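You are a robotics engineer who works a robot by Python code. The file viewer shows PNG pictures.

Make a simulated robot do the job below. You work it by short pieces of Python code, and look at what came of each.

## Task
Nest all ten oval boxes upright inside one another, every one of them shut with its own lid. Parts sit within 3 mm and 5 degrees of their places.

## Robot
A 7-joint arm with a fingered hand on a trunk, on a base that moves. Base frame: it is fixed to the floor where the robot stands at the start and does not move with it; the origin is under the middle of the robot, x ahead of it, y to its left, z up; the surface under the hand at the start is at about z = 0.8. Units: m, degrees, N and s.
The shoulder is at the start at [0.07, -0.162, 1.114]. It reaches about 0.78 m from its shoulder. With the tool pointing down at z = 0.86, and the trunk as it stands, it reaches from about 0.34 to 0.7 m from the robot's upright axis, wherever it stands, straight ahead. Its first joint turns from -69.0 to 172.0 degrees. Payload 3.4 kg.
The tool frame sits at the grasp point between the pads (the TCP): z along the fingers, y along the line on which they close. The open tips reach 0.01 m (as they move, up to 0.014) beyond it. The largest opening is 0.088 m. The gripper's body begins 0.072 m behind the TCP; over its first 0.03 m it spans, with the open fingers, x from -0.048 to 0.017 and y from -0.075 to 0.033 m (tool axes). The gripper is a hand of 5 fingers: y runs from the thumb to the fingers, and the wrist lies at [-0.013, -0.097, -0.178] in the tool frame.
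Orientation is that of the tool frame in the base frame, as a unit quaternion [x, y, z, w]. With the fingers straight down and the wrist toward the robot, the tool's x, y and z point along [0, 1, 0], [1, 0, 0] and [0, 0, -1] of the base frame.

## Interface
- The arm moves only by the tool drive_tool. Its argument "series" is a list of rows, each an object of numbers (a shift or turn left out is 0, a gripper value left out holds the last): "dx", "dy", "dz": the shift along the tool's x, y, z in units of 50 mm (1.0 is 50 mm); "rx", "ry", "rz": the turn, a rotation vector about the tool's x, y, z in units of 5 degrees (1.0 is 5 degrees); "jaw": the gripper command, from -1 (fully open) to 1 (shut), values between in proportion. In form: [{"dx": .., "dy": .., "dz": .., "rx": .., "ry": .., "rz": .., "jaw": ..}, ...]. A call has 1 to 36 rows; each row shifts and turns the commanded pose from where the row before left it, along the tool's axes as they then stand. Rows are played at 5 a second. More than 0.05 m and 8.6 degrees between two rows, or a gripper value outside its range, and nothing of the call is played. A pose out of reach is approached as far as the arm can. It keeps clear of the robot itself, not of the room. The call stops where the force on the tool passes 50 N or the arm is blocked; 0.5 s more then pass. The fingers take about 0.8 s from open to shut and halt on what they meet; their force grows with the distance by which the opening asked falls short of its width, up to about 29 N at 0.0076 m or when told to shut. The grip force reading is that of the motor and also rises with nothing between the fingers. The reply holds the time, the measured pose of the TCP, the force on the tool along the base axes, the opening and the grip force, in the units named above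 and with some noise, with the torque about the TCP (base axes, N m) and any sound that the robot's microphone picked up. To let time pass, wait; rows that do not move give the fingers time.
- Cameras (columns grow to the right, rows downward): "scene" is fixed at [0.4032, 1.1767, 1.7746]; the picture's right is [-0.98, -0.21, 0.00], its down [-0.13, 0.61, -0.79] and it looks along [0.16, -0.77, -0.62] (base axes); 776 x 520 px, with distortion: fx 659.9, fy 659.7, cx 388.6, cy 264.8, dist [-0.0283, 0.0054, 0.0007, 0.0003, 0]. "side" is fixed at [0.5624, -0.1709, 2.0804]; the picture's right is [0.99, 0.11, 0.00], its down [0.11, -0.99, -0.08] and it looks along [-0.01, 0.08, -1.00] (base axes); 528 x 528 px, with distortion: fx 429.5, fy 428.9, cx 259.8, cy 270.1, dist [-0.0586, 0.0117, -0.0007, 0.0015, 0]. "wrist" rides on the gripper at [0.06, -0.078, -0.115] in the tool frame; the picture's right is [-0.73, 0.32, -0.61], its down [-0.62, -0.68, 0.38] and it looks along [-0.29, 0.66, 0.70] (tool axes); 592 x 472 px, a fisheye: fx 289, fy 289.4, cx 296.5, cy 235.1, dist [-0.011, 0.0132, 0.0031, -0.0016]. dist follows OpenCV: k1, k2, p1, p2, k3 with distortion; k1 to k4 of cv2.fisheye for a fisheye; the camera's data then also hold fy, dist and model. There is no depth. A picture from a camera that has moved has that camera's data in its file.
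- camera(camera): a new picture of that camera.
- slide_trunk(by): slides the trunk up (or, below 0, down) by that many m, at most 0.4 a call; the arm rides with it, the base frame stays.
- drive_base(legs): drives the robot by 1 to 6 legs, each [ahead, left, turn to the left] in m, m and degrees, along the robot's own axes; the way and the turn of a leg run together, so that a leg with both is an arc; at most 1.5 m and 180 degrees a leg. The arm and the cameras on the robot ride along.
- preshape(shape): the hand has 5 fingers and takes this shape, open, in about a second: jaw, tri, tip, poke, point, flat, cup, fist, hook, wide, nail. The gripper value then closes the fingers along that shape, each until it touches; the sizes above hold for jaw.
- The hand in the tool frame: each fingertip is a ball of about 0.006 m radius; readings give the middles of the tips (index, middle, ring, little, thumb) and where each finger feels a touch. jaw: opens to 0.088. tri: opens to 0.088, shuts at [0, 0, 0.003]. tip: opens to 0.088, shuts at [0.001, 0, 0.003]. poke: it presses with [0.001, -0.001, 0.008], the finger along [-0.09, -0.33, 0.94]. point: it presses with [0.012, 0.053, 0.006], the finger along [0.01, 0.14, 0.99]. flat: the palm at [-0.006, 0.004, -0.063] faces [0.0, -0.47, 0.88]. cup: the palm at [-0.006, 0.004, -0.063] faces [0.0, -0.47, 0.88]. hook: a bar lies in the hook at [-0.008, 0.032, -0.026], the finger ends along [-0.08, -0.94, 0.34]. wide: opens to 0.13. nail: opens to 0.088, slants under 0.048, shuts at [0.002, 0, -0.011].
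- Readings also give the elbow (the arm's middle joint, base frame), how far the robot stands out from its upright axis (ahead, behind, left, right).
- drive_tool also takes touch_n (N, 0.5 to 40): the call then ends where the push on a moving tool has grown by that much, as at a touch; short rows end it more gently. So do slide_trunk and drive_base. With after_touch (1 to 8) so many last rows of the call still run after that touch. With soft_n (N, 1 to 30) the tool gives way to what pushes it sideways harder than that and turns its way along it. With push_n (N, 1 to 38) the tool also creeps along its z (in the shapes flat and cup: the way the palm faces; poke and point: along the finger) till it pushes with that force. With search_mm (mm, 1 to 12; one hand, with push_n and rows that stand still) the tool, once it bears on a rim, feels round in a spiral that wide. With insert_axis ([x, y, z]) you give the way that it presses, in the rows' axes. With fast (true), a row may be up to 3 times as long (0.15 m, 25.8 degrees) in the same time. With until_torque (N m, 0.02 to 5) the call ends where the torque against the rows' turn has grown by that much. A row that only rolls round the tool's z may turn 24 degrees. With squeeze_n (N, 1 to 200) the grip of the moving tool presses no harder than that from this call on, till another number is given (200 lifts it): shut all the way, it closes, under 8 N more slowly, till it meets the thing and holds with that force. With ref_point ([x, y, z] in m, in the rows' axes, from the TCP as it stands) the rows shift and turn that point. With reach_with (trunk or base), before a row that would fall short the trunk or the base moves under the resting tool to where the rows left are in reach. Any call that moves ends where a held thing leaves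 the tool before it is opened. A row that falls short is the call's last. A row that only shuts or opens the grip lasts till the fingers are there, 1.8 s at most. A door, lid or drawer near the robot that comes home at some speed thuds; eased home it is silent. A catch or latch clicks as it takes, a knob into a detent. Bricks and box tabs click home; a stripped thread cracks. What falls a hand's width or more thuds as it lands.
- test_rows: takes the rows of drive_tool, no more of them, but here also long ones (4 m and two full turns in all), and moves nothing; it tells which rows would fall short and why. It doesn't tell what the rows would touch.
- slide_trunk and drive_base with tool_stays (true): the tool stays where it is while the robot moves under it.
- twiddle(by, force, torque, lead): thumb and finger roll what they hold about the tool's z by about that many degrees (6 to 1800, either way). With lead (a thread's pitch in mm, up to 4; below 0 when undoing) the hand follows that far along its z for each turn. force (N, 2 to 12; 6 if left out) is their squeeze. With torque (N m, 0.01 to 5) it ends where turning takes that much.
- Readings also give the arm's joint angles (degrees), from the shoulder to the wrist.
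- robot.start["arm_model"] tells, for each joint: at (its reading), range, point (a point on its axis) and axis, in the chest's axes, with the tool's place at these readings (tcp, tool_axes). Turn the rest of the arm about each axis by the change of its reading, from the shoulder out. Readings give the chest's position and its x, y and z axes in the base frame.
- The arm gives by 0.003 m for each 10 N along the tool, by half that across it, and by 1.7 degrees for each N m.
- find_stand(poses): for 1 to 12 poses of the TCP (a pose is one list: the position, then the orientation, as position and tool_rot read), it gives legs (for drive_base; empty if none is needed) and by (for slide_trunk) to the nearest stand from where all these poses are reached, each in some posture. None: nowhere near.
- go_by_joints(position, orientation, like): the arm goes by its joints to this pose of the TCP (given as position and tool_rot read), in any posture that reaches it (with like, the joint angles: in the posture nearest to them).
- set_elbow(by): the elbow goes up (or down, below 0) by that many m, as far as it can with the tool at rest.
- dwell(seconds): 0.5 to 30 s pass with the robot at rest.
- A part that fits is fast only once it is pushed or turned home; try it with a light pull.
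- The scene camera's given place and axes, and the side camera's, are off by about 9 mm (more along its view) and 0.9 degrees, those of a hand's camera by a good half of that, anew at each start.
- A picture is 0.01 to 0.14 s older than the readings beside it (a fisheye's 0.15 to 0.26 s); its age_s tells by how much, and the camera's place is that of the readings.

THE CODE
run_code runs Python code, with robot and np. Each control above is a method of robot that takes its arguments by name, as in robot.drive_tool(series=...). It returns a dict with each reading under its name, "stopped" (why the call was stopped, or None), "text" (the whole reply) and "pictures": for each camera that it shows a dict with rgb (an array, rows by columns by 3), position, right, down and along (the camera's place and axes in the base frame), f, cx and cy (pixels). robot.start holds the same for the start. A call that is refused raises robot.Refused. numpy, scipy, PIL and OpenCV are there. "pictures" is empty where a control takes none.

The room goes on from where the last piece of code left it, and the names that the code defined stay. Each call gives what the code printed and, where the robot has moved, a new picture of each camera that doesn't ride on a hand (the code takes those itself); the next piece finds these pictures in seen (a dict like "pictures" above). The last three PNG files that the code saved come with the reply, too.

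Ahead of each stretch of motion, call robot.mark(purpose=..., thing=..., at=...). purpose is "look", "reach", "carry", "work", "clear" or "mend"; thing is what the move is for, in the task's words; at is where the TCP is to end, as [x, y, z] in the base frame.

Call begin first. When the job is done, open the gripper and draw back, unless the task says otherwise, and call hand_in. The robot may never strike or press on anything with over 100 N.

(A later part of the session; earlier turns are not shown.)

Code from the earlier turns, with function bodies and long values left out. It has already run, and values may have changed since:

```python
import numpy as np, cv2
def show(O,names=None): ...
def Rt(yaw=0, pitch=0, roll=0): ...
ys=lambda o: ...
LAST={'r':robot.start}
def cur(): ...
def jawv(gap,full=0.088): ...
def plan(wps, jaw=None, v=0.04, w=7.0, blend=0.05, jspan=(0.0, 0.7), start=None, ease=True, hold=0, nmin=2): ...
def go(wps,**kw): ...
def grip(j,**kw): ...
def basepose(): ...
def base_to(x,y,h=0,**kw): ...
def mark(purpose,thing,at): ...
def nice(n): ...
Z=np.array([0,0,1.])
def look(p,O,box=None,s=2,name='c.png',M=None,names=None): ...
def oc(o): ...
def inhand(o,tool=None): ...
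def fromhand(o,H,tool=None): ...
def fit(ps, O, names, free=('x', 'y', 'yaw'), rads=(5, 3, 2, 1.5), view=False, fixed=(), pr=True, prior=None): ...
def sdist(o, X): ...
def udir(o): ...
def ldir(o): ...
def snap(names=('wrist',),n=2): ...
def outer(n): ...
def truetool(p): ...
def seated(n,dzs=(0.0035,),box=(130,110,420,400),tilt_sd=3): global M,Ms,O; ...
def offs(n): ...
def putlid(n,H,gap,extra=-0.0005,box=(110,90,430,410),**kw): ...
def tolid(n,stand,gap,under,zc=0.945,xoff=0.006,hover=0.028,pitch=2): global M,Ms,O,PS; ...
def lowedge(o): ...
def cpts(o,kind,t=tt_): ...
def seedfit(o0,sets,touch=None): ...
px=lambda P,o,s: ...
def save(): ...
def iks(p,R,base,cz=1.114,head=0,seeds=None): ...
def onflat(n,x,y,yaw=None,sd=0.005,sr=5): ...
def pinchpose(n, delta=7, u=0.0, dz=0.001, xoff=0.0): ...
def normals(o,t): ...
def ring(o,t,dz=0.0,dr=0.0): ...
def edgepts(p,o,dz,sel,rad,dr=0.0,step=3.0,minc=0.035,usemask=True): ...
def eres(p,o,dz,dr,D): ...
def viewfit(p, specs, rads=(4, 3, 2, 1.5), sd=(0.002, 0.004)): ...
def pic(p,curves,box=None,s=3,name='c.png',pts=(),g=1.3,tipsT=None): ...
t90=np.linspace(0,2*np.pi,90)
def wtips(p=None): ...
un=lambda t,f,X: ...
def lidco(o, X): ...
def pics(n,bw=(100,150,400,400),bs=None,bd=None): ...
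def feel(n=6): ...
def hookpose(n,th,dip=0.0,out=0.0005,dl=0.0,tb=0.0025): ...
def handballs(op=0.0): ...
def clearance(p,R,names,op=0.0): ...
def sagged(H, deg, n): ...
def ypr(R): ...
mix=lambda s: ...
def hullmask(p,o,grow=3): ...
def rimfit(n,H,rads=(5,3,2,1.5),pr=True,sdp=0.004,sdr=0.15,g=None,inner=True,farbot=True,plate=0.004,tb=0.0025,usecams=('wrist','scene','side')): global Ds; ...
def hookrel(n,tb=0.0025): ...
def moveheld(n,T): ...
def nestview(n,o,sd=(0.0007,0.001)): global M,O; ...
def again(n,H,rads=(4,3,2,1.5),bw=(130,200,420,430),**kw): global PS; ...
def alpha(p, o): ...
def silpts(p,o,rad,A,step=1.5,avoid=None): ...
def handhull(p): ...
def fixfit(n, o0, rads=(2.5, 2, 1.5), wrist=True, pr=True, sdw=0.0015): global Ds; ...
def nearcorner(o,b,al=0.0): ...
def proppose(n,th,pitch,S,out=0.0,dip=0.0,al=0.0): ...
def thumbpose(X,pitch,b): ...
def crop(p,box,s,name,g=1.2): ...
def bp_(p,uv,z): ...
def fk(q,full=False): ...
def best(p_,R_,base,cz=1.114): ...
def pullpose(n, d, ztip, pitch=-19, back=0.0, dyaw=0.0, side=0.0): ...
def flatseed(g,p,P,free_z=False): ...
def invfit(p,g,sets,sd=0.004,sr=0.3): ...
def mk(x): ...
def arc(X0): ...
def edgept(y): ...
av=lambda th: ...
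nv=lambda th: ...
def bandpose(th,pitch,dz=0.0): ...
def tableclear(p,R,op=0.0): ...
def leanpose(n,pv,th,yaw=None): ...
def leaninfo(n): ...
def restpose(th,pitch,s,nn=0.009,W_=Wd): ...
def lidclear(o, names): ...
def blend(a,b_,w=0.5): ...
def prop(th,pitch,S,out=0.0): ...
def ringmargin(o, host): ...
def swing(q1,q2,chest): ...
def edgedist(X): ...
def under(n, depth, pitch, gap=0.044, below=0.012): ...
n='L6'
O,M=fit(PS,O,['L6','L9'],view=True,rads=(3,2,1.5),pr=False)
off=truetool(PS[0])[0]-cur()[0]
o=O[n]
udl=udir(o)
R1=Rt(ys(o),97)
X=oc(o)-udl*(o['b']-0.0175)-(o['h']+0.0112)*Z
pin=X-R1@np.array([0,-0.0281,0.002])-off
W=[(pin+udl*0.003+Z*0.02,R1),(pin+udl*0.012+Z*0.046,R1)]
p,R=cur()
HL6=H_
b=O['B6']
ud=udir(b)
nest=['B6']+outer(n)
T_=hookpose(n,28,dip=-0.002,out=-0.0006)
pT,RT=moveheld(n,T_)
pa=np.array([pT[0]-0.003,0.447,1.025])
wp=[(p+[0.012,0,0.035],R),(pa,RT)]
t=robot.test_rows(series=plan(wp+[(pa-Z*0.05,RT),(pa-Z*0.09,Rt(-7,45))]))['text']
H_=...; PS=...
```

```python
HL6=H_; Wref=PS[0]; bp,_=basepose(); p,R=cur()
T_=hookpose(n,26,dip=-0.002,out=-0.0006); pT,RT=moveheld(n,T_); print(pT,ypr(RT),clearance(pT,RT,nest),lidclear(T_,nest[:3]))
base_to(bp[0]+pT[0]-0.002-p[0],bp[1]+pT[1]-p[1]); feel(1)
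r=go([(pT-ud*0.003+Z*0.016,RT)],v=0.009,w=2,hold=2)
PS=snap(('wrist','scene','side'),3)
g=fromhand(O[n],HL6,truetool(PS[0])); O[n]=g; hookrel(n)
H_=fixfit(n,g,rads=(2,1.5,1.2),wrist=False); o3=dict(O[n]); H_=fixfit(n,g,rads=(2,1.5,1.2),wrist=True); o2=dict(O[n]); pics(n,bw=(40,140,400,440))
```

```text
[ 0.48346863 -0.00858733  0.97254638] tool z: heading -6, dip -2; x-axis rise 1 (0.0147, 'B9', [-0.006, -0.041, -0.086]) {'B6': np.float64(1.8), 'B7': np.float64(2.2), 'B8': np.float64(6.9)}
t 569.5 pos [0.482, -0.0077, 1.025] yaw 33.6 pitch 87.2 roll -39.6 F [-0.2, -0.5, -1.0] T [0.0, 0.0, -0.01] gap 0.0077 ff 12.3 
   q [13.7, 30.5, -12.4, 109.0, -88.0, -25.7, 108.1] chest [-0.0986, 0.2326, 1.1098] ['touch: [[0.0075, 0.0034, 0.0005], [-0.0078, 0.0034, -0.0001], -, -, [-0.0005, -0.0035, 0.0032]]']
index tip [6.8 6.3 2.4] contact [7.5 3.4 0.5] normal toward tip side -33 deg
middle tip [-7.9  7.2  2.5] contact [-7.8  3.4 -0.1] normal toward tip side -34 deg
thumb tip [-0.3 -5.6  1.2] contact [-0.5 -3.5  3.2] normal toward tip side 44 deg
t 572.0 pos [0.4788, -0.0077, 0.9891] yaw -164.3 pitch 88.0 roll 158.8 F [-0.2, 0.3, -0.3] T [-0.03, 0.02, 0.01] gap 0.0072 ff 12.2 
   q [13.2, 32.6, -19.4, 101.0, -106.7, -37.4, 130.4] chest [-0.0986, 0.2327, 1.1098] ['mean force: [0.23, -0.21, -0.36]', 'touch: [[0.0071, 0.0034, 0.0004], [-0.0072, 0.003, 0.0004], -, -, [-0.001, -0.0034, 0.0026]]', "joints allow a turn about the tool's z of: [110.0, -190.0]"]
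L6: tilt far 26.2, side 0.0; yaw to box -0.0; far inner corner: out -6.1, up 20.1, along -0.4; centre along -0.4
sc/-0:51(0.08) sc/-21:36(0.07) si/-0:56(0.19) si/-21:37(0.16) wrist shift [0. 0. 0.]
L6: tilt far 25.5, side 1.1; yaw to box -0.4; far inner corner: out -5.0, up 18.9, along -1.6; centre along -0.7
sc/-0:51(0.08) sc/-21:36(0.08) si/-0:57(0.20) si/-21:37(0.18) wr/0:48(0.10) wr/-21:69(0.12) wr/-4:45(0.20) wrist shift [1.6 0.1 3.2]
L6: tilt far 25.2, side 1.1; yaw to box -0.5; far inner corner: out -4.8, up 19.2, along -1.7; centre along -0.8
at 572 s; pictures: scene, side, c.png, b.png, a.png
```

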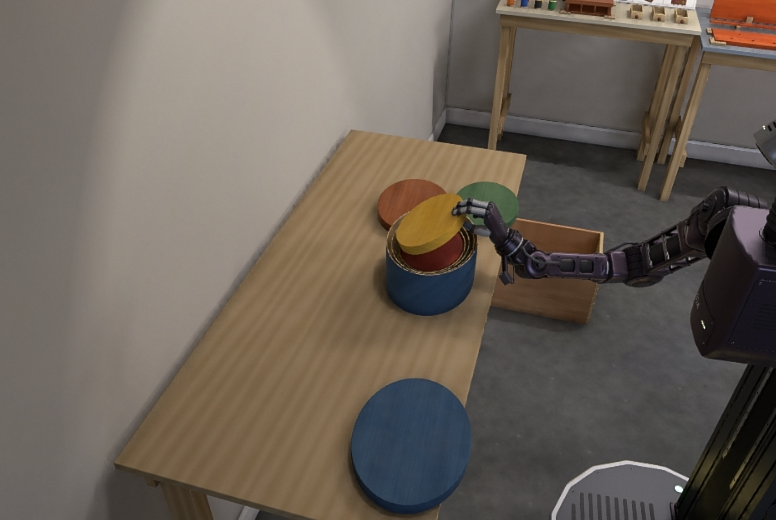

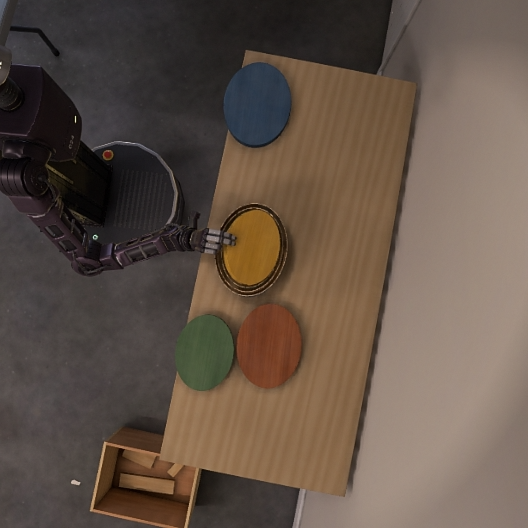

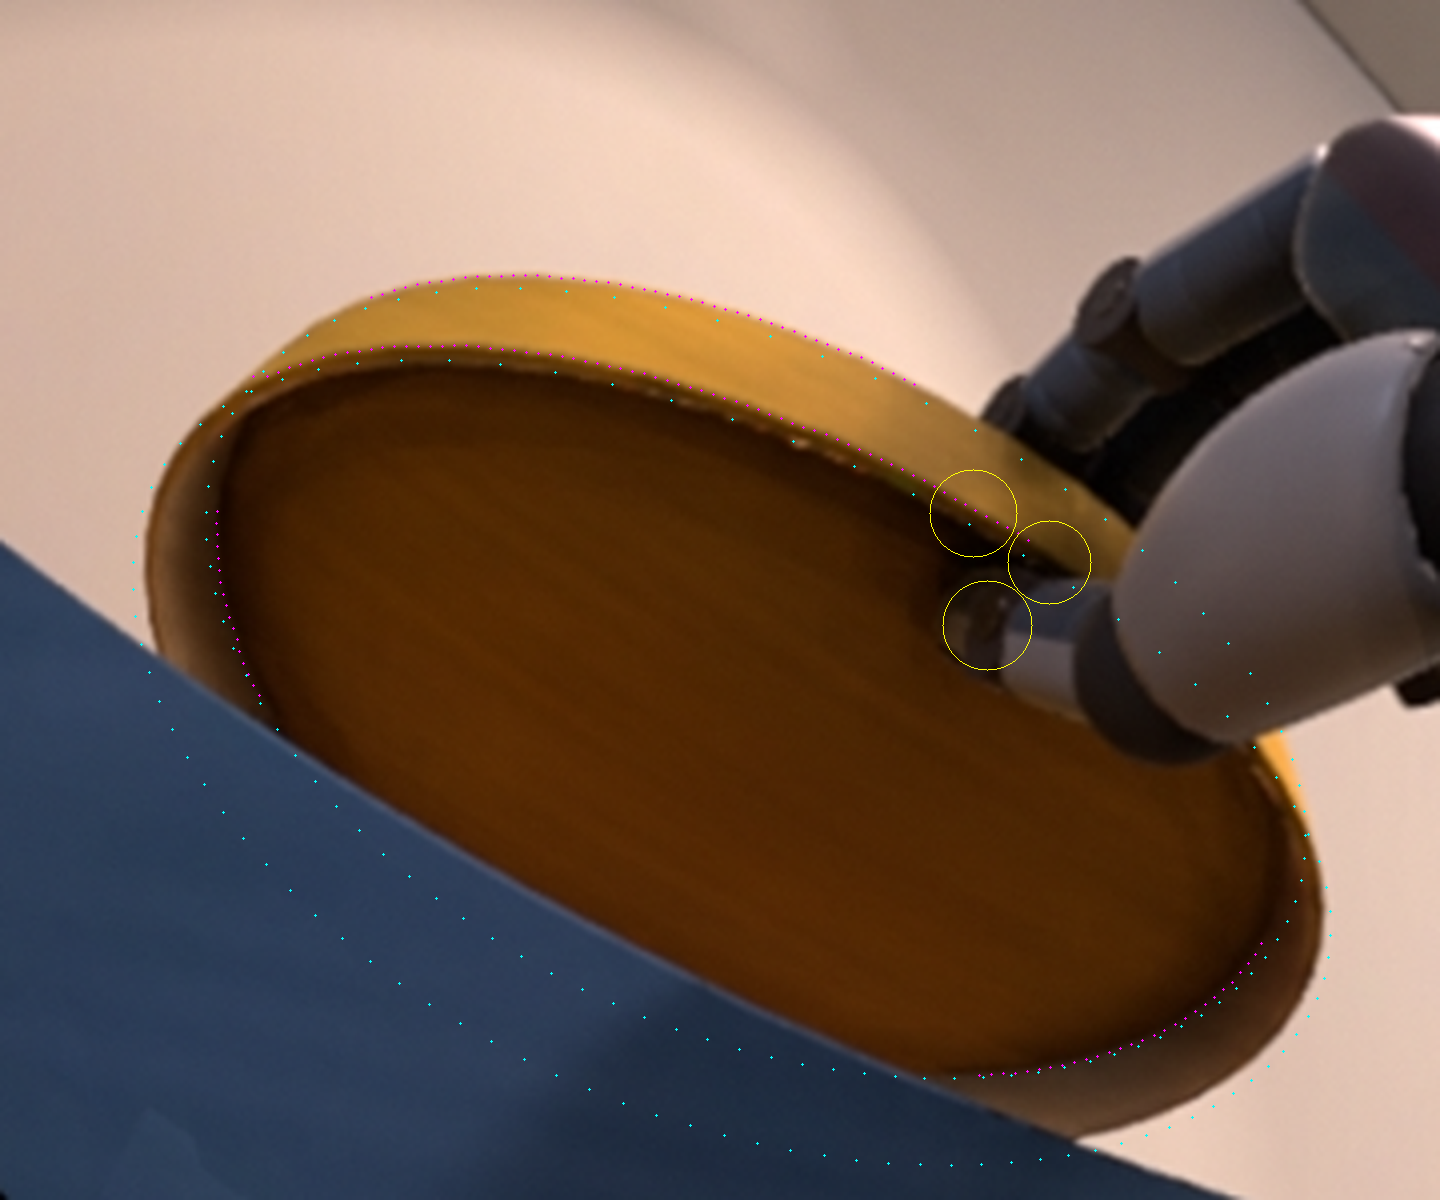

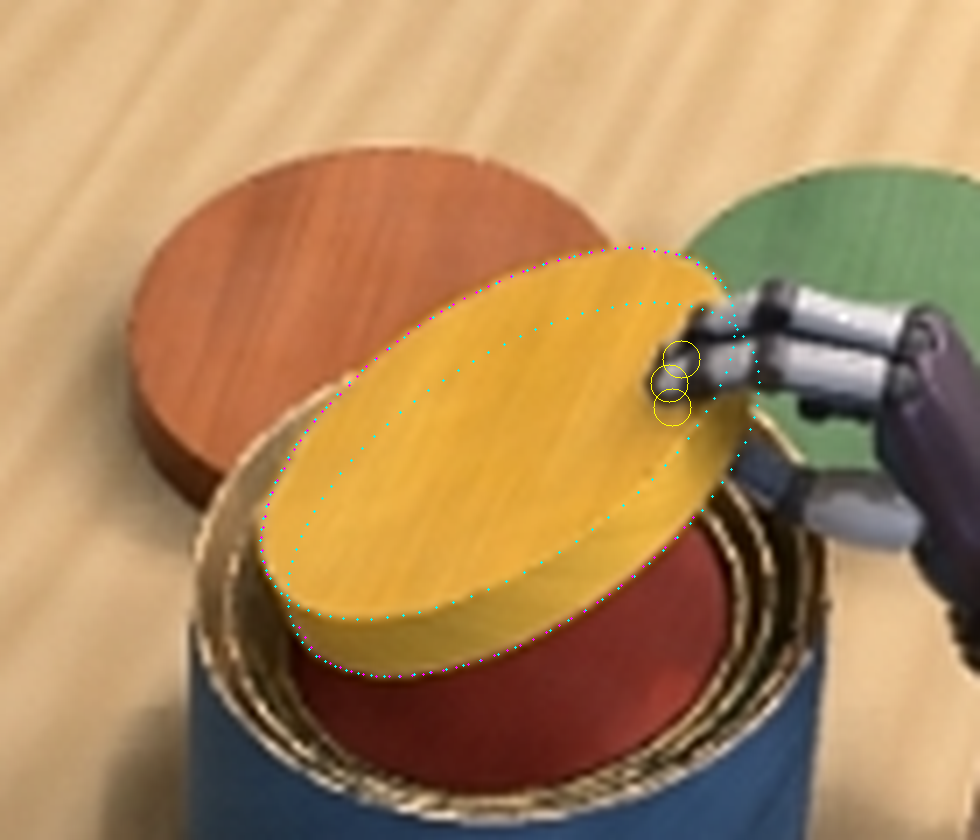

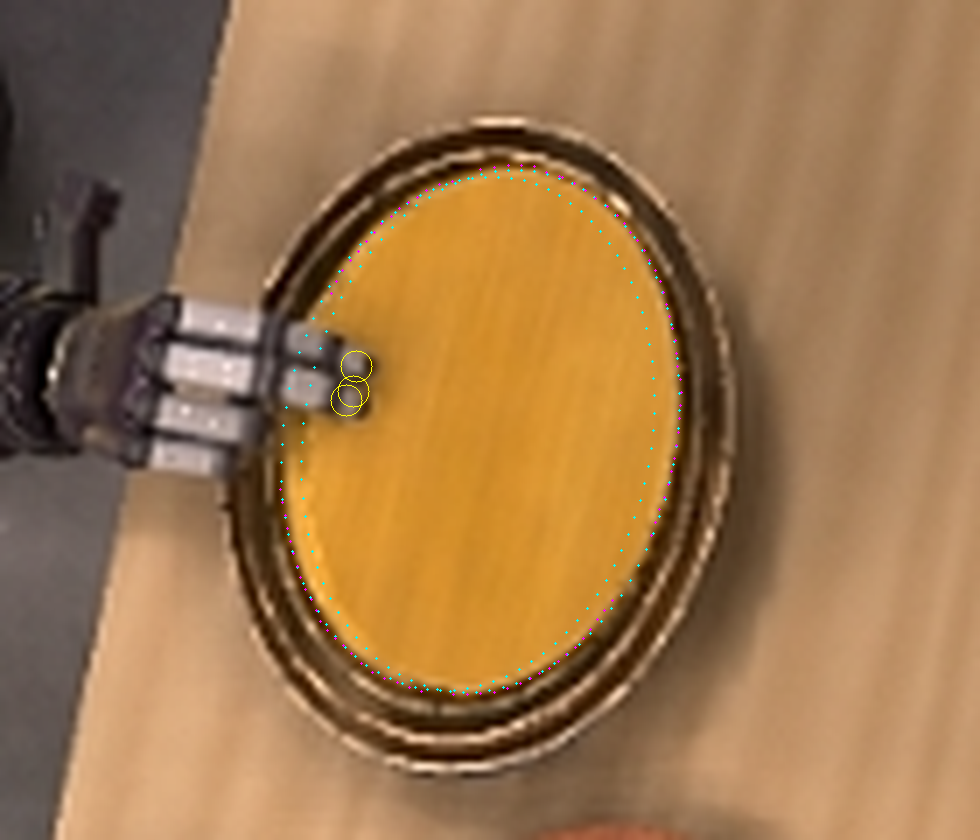

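```python
O[n]=blend(o2,o3,0.5); HL6=inhand(O[n],truetool(PS[0]))
T_=hookpose(n,25.5,dip=-0.0012,out=0.0); pT,RT=moveheld(n,T_); print(ypr(RT),clearance(pT,RT,nest),lidclear(T_,nest[:3]))
mark('carry',nice(n),pT)
r=go([(pT+[0,0,0.007]-ud*0.0003,RT),(pT,RT)],v=[0.004,0.003],w=1.5,blend=0.003,hold=3,touch_n=3); feel(1)
PS=snap(('wrist','scene','side'),3)
g=fromhand(O[n],HL6,truetool(PS[0])); O[n]=g; hookrel(n); H_=fixfit(n,g,rads=(2,1.5,1.2),wrist=False); pics(n,bw=(40,140,400,440)); print(lidclear(O[n],nest))
```

```text
tool z: heading -5, dip -2; x-axis rise 2 (0.0142, 'B9', [-0.006, -0.041, -0.086]) {'B6': np.float64(1.1), 'B7': np.float64(1.5), 'B8': np.float64(6.2)}
t 574.1 pos [0.4847, -0.0075, 0.9729] yaw -143.1 pitch 87.4 roll 137.6 F [0.7, -0.5, -0.2] T [0.03, 0.01, 0.03] gap 0.0068 ff 12.3 
   q [14.1, 32.3, -21.7, 96.9, -109.5, -40.7, 134.7] chest [-0.0985, 0.2327, 1.1098] ['mean force: [0.33, -0.14, -0.46]', 'touch: [[0.0069, 0.0037, -0.0002], [-0.0068, 0.0025, 0.0005], -, -, [-0.0001, -0.0029, 0.0027]]', "joints allow a turn about the tool's z of: [110.0, -200.0]"]
index tip [6.8 6.3 2.4] contact [ 6.9  3.7 -0.2] normal toward tip side -45 deg
middle tip [-6.4  7.1  1.5] contact [-6.8  2.5  0.5] normal toward tip side -12 deg
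thumb tip [-0.2 -6.7  0.9] contact [-0.1 -2.9  2.7] normal toward tip side 25 deg
L6: tilt far 25.3, side 0.2; yaw to box -0.2; far inner corner: out 0.8, up 2.9, along 0.2; centre along 0.5
sc/-0:51(0.04) sc/-21:33(0.02) si/-0:61(0.23) si/-21:34(0.31) wrist shift [0. 0. 0.]
L6: tilt far 26.2, side 0.3; yaw to box 2.6; far inner corner: out 0.2, up 1.8, along 3.7; centre along 0.4
{'B6': np.float64(1.8), 'B7': np.float64(1.5), 'B8': np.float64(6.2), 'B9': np.float64(14.1)}
at 574 s; pictures: scene, side, c.png, b.png, a.png
```

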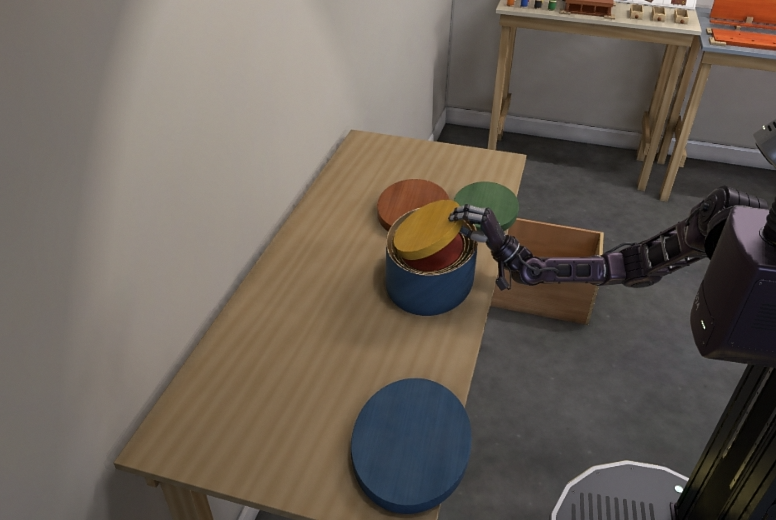

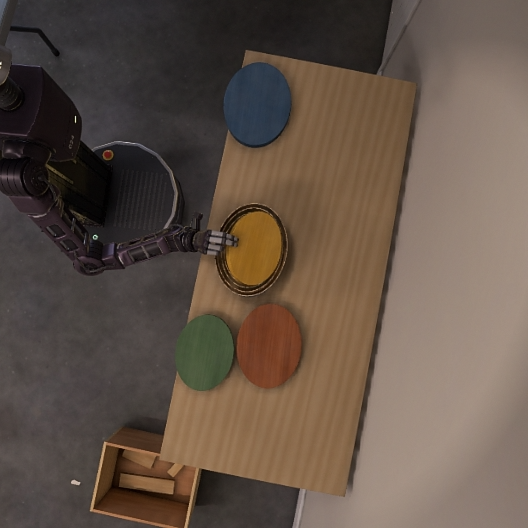

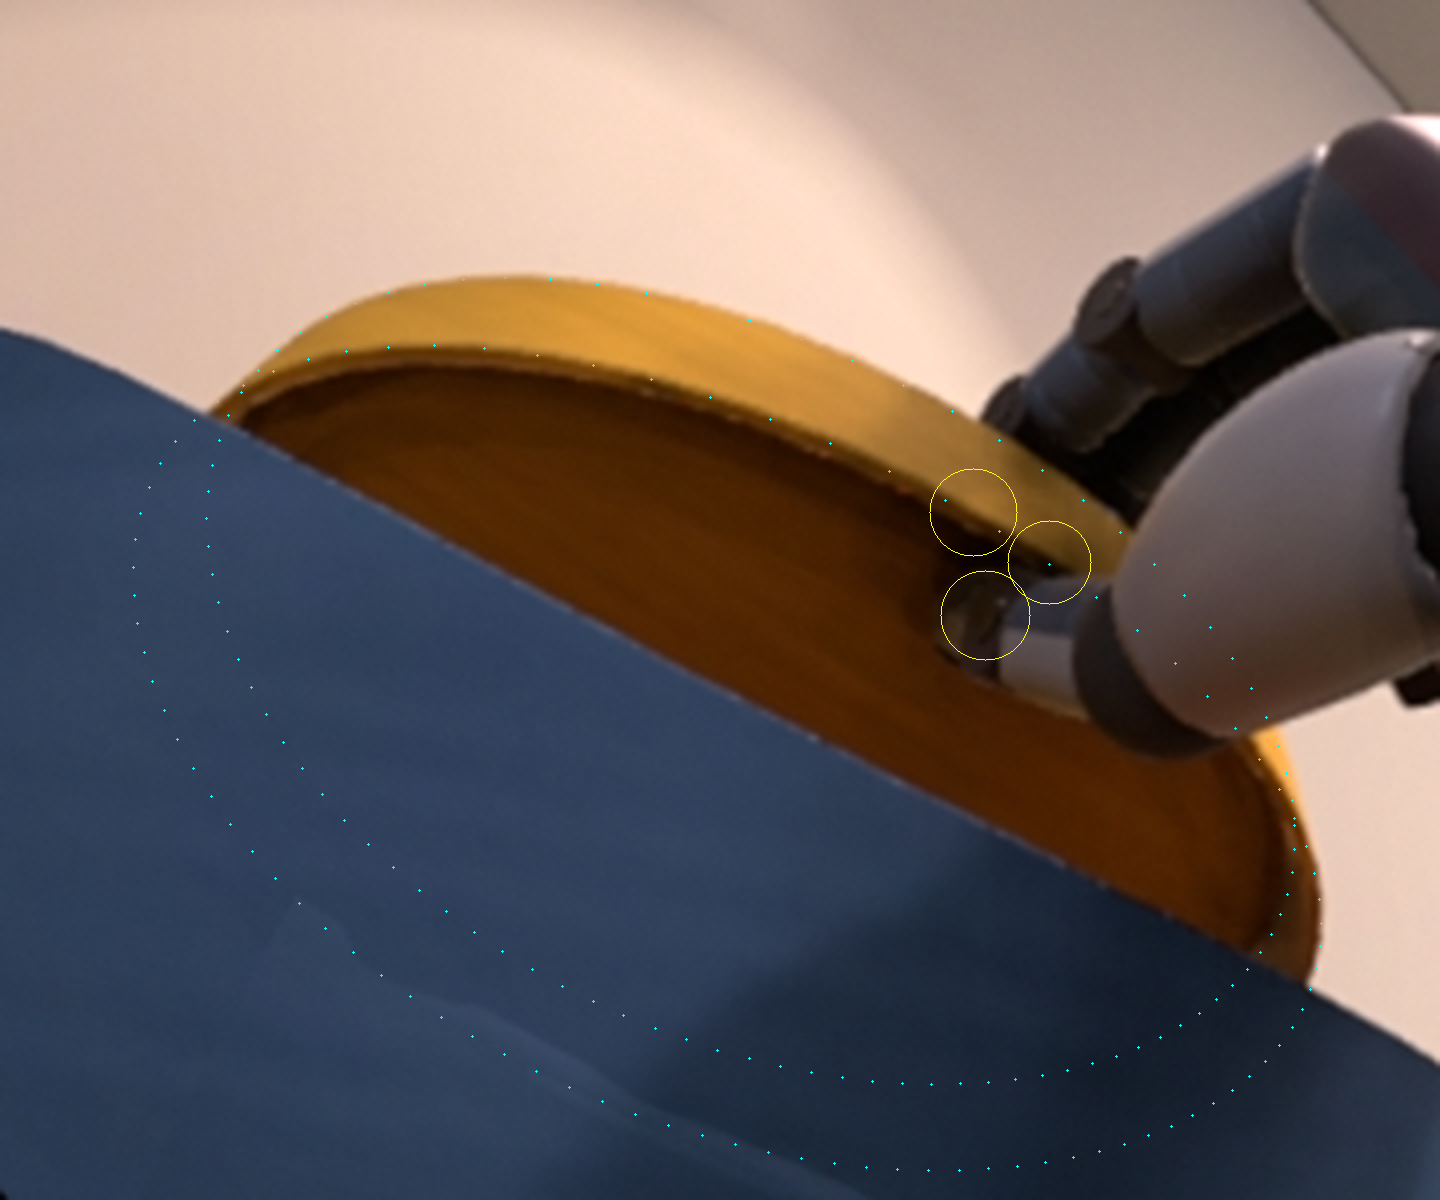

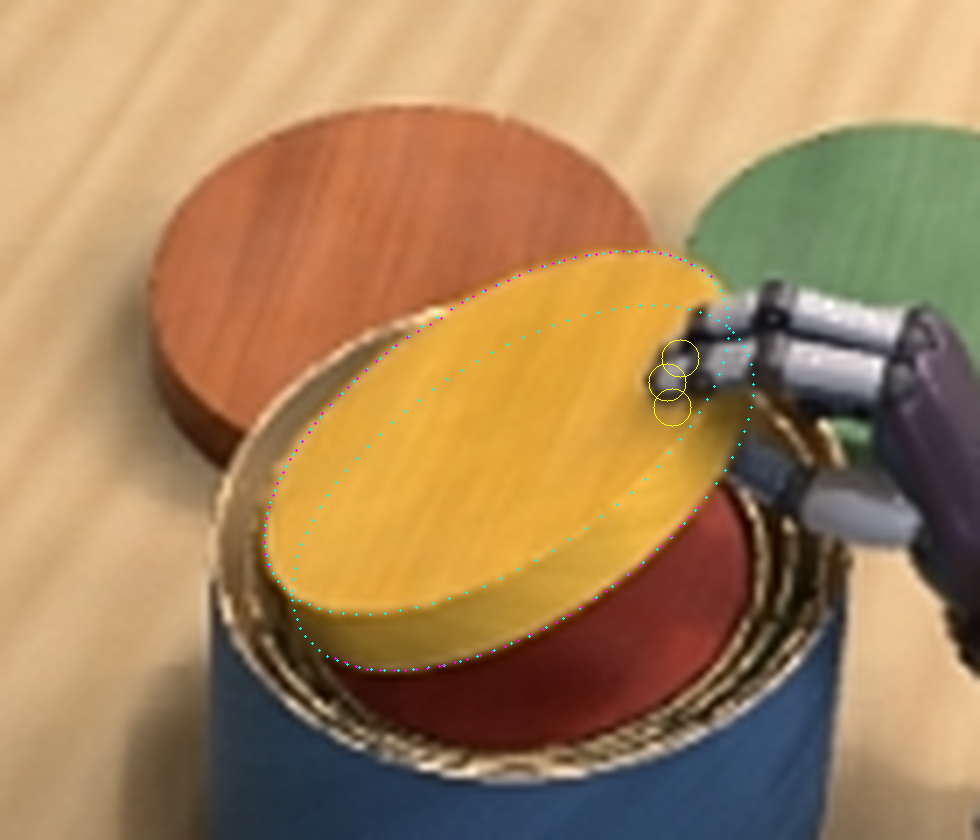

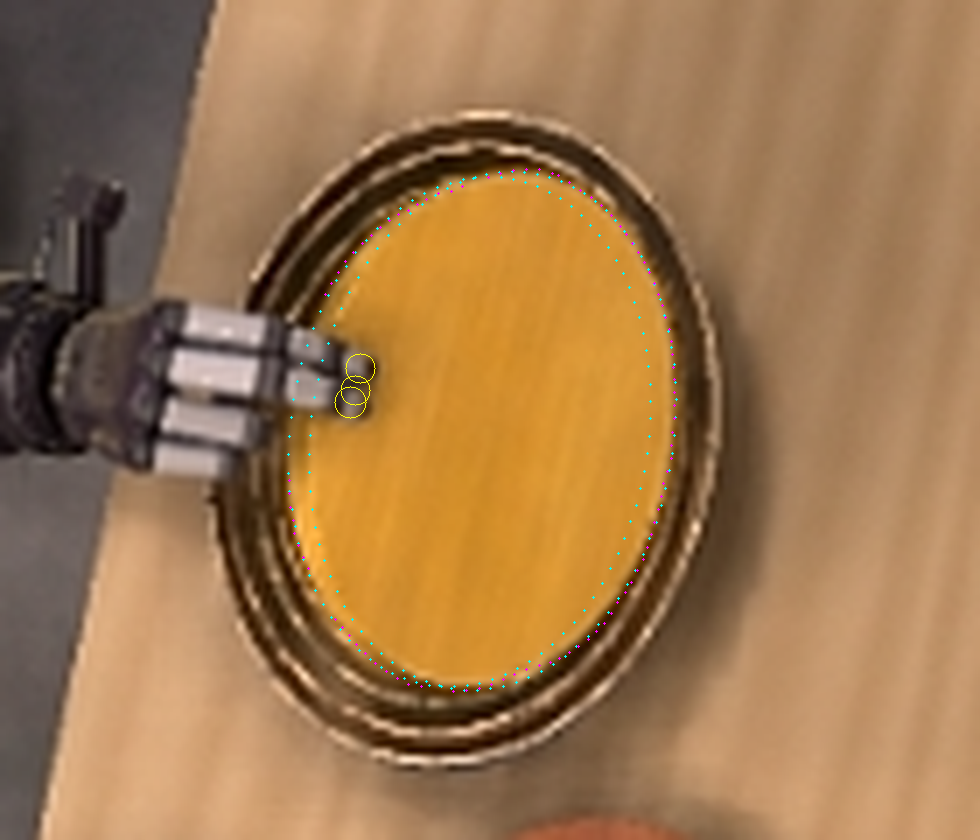

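```python
off=truetool(PS[0])[0]-cur()[0]; print(off); O[n]=blend(O[n],g,0.5)
tp,tR=truetool(PS[0]); S0=tR.T@(nearcorner(O[n],b)-tp); print('corner in tool',S0)
al=0.5*(nearcorner(O[n],b)-oc(b))@ldir(b)-S0[0]; print(al)
W1=[prop(25,74,(0,-0.0245,-0.021),-0.0003)]
W2=[prop(18.5,58,(0,-0.0255,-0.020)),prop(12,45,(0,-0.0245,-0.0145),0.0003)]
for w_ in W1+W2: print(np.round(w_[0],4),clearance(*w_,nest,0.019))
t=robot.test_rows(series=plan(W1+W2,v=0.005,w=3))['text']; print(t[:200])
if t.startswith('every row is in reach'):
    mark('carry',nice(n),W2[-1][0])
    r=grip(1,squeeze_n=3)
    r=go(W1,jaw=jawv(0.035),jspan=(0,1),nmin=7,v=0.004,w=2.5)
    r=go(W2,v=0.005,w=3,blend=0.006,hold=3); feel(1)
    PS=snap(('wrist','scene','side'),3)
    H_=fixfit(n,hookpose(n,12),rads=(3,2,1.5,1.2),wrist=False); pics(n,bw=(40,140,420,440)); print(lidclear(O[n],nest),lidco(O[n],wtips()[[4]]))
```

```text
[0.00077092 0.00018299 0.00083765]
corner in tool [-0.00083655 -0.01104499 -0.02217296]
0.0003070593579491785
[ 0.4881 -0.0077  0.9746] (0.0322, 'B9', [0.0, -0.032, -0.034])
[ 0.4857 -0.0074  0.952 ] (0.0202, 'B9', [0.0, -0.032, -0.034])
[ 0.4786 -0.0065  0.9316] (0.0068, 'B9', [0.0, -0.031, -0.026])
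every row is in reach
fingertips at the last pose, as now bent (base frame): [[0.485, -0.001, 0.934], [0.484, -0.015, 0.935], [0.435, -0.023, 0.968], [0.43, -0.032, 0.969], [0.474, -0.006, 0.925]]
t 574.8 pos [0.4847, -0.0075, 0.9728] yaw -141.3 pitch 87.4 roll 135.9 F [0.1, 0.1, 0.7] T [0.0, 0.01, -0.03] gap 0.0068 ff 4.2 
   q [14.1, 32.3, -21.7, 96.9, -109.5, -40.7, 134.7] chest [-0.0985, 0.2327, 1.1098] ['mean force: [0.41, -0.14, -0.74]', 'touch: [[0.0068, 0.0031, 0.0003], [-0.0075, 0.0032, 0.0001], -, -, [0.0001, -0.0044, 0.0048]]', "joints allow a turn about the tool's z of: [110.0, -200.0]"]
t 576.9 pos [0.4881, -0.0088, 0.9744] yaw -8.6 pitch 74.3 roll 1.5 F [-0.4, 0.4, 0.2] T [0.04, -0.02, 0.02] gap 0.0343 ff 0.0 
   q [11.9, 30.7, -13.6, 110.6, -59.1, -28.4, 83.1] chest [-0.0979, 0.2338, 1.1113] ["joints allow a turn about the tool's z of: [80.0, -80.0]"]
t 579.7 pos [0.4797, -0.006, 0.9327] yaw -7.3 pitch 44.8 roll -0.3 F [0.0, -0.2, -0.7] T [0.02, 0.02, 0.02] gap 0.0353 ff 0.1 
   q [23.2, 46.3, -27.4, 118.7, -9.5, -56.1, 58.7] chest [-0.0978, 0.2338, 1.1113] ['mean force: [0.04, -0.19, -0.28]', 'touch: [-, -, -, -, [-0.0014, -0.0239, -0.0119]]', "joints allow a turn about the tool's z of: [70.0, -60.0]"]
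0 no touch [ 6.4 22.8  2.6]
1 no touch [-6.9 23.5  2.6]
thumb tip [ -0.3 -25.1   2.8] contact [ -1.4 -23.9 -11.9] normal toward tip side -85 deg
sc/-0:40(0.08) sc/-21:35(0.07) si/-0:67(0.38) si/-21:27(0.11) wrist shift [0. 0. 0.]
L6: tilt far 14.7, side -3.5; yaw to box -0.4; far inner corner: out 1.1, up -8.4, along -0.5; centre along -0.5
{'B6': np.float64(1.3), 'B7': np.float64(-0.6), 'B8': np.float64(6.1), 'B9': np.float64(16.8)} [[ 1.5  3.9 -9.4]]
at 580 s; pictures: scene, side, c.png, b.png, a.png
```

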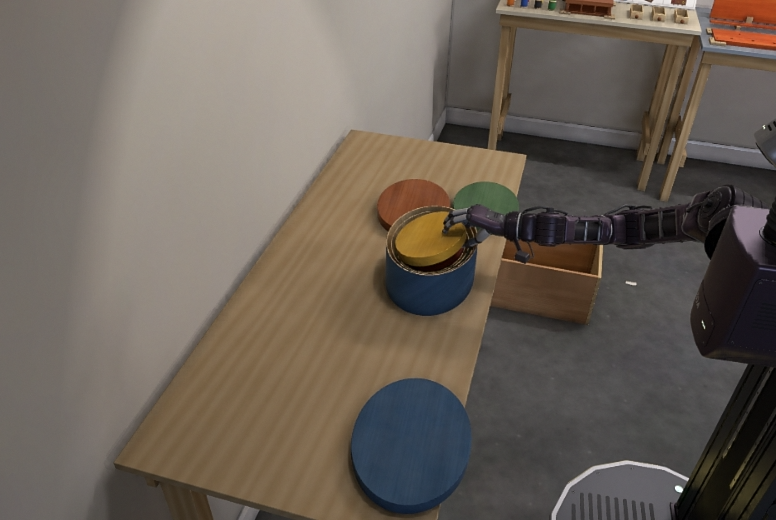

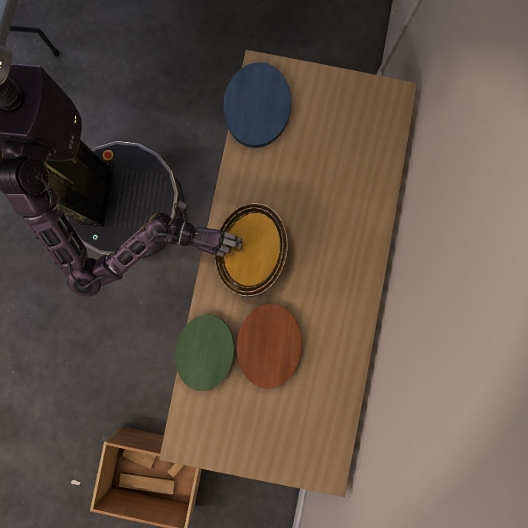

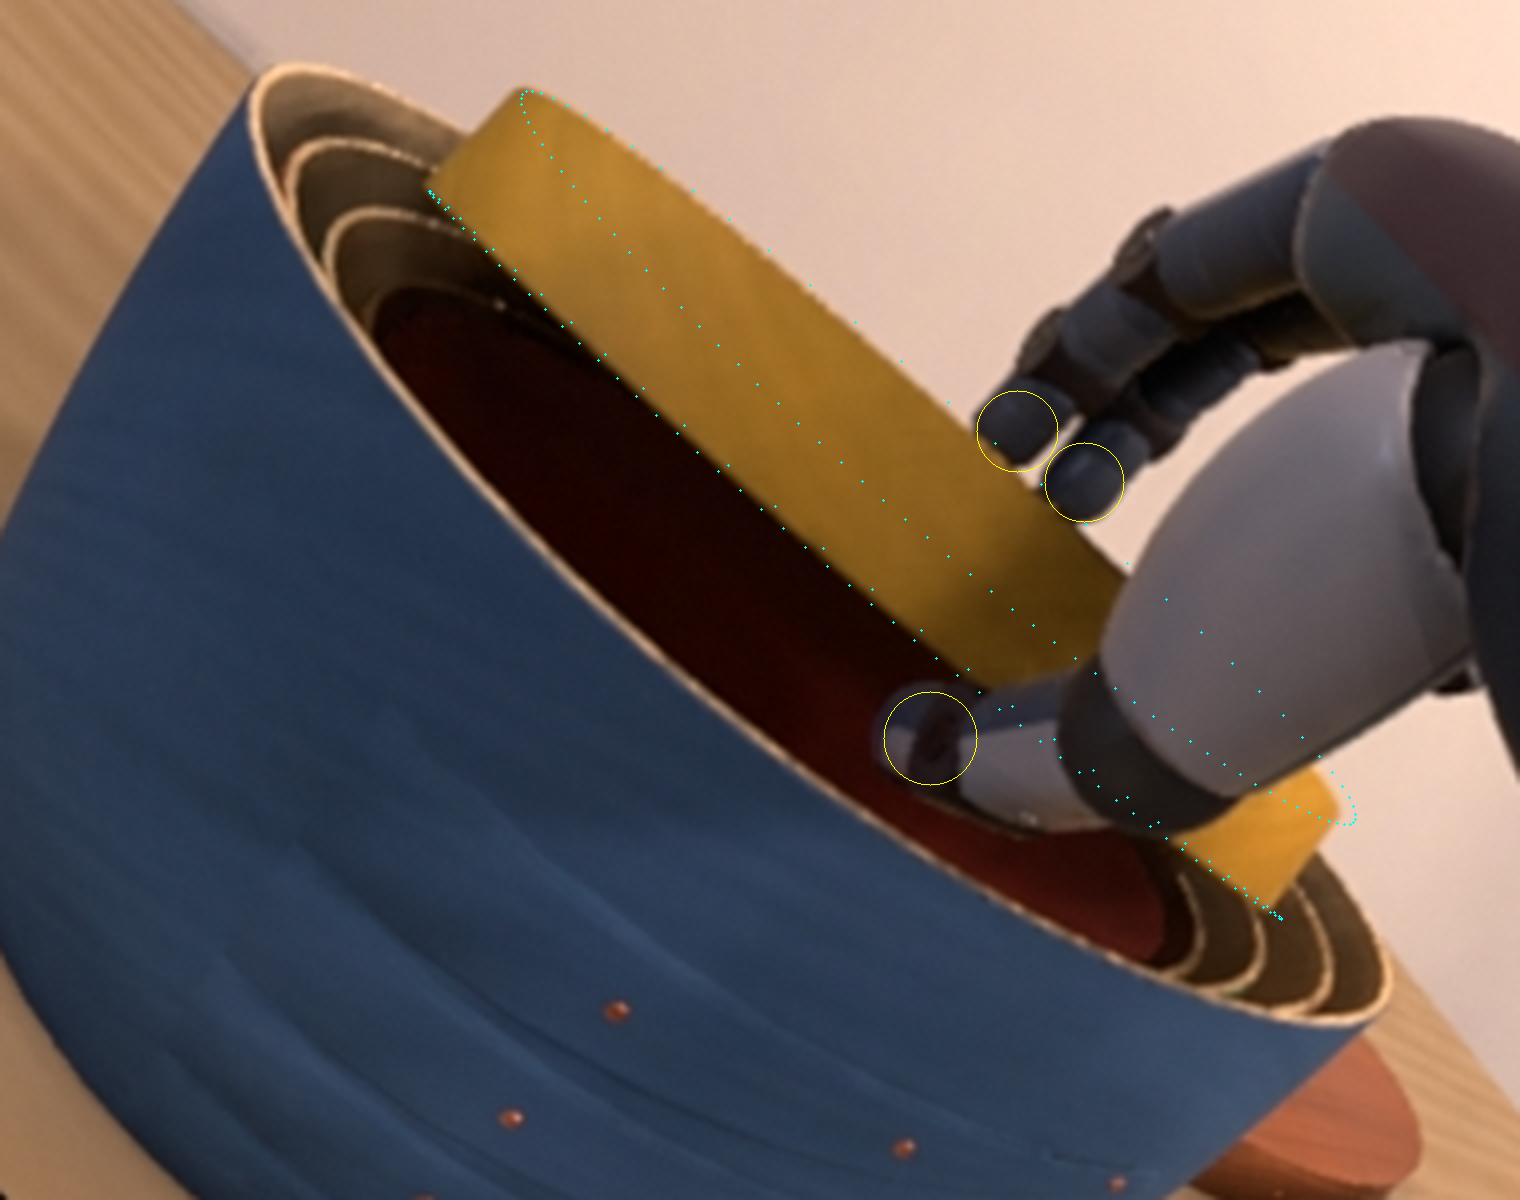

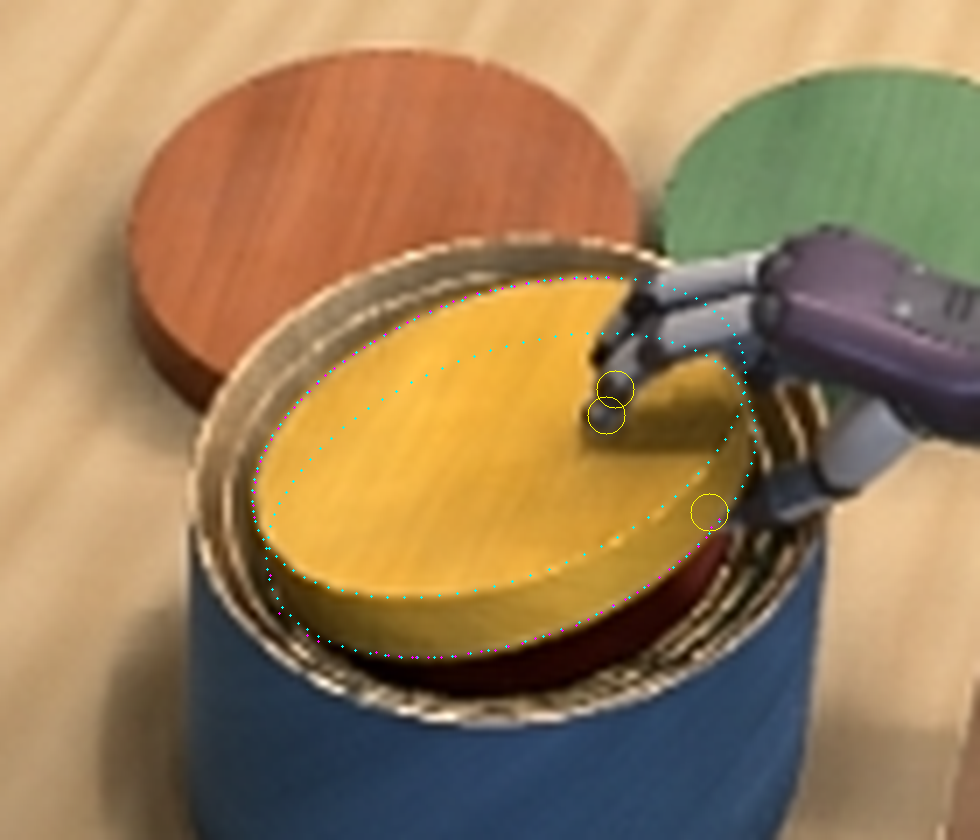

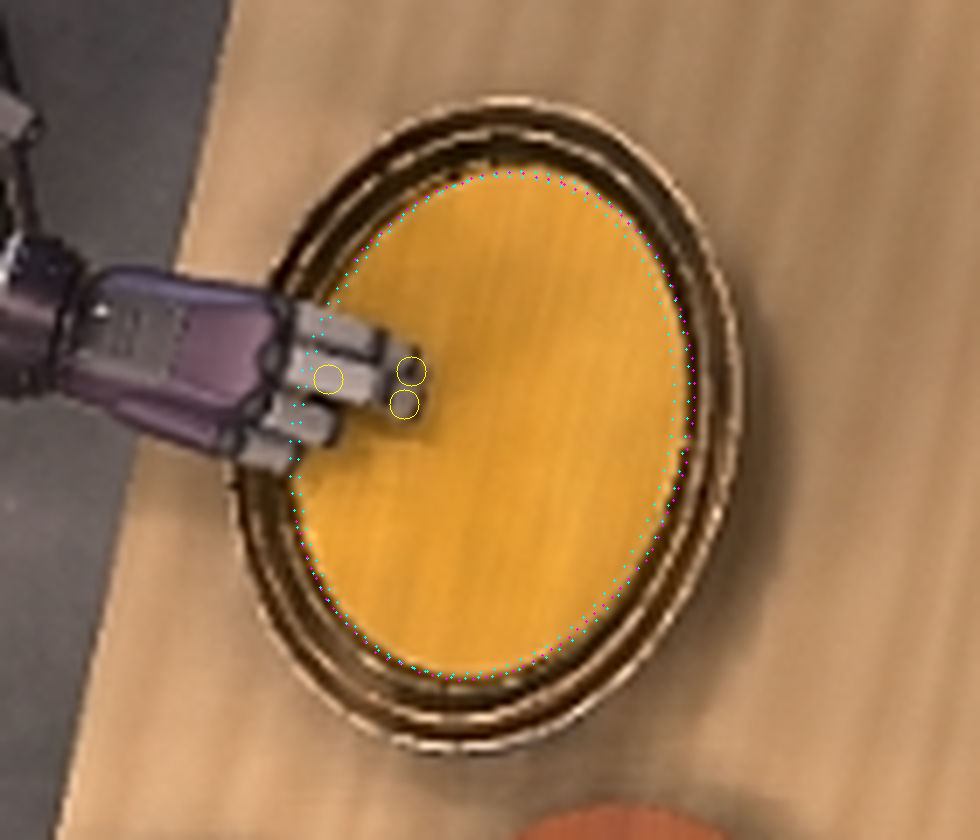

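```python
def thumbout(n,out_end,up_end,pitch=None,pr=True):
    b=O['B'+n[1]]; ud=udir(b); p,R=cur(); off=truetool(PS[0])[0]-p; X=wtips()[4]; tt=np.array(LAST['r']['fingertips'][4]); o0=sdist(b,X)[0][0]; u0=X[2]-b['z']
    pt0=90-np.degrees(np.arcsin(-R[2,2])); pitch=pt0 if pitch is None else pitch; W=[]
    for k in (0.35,0.68,1.0):
        R_=Rt(ys(b),pt0+(pitch-pt0)*k); W.append((X-ud*(out_end-o0)*k+Z*(up_end-u0)*k**1.6-R_@tt,R_))
    if pr: print('tip out %.4f up %.4f'%(o0,u0),[clearance(*w_,['B'+n[1]]+outer(n))[:2] for w_ in W])
    return [(p_-off,R_) for p_,R_ in W]
W=thumbout(n,0.014,0.027,41)
t=robot.test_rows(series=plan(W,v=0.003))['text']; print(t[:100])
if t.startswith('every row is in reach'):
    mark('clear',nice(n),W[-1][0])
    r=go(W,v=0.003,blend=0.003,hold=3)
    PS=snap(('wrist','scene','side'),3)
    crop(PS[0],(60,160,440,460),3,'a.png',1.6); seated(n,box=(100,130,430,430))
```

```text
tip out -0.0095 up 0.0177 [(0.0053, 'B9'), (0.0042, 'B9'), (0.0041, 'B9')]
every row is in reach
fingertips at the last pose, as now bent (base frame): [[0.476, 0.001, 0.952],
t 582.4 pos [0.4571, -0.0021, 0.9388] yaw -7.0 pitch 41.2 roll -0.1 F [0.4, 0.1, -0.6] T [-0.01, -0.01, -0.01] gap 0.0351 ff 0.0 
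   q [24.1, 50.3, -27.9, 124.6, -3.1, -62.3, 58.4] chest [-0.0989, 0.2322, 1.1101] ['mean force: [0.21, 0.12, -0.09]', "joints allow a turn about the tool's z of: [60.0, -60.0]"]
B7 in B8: along long 0.4 mm, toward far side 1.3 mm, dz -6.3, yaw -0.8, tilt 0.0 0.0
B8 in B9: along long 0.0 mm, toward far side -1.6 mm, dz -6.3, yaw -0.5, tilt 0.0 0.0
wr/top:68(0.11) sc/top:96(0.28) si/top:89(0.27) touch  H [-1.4 25.7 78.2] sd [0.1 0.1 0.1 1.1 1.7 5.2 0.  0.  0. ]
L6 x 0.5268 y -0.0128 z 0.8980 yaw 83.4  len 201.4 wid 153.0 h 21.3 tilt 0.3 -0.0
L6 in B6: along long -0.2 mm, toward far side 0.7 mm, dz 3.9, yaw 0.6, tilt 0.3 -0.0
L6 in B7: along long -0.1 mm, toward far side 0.0 mm, dz -2.9, yaw -1.3, tilt 0.3 -0.0
at 582 s; pictures: scene, side, a.png, c.png, b.png
```

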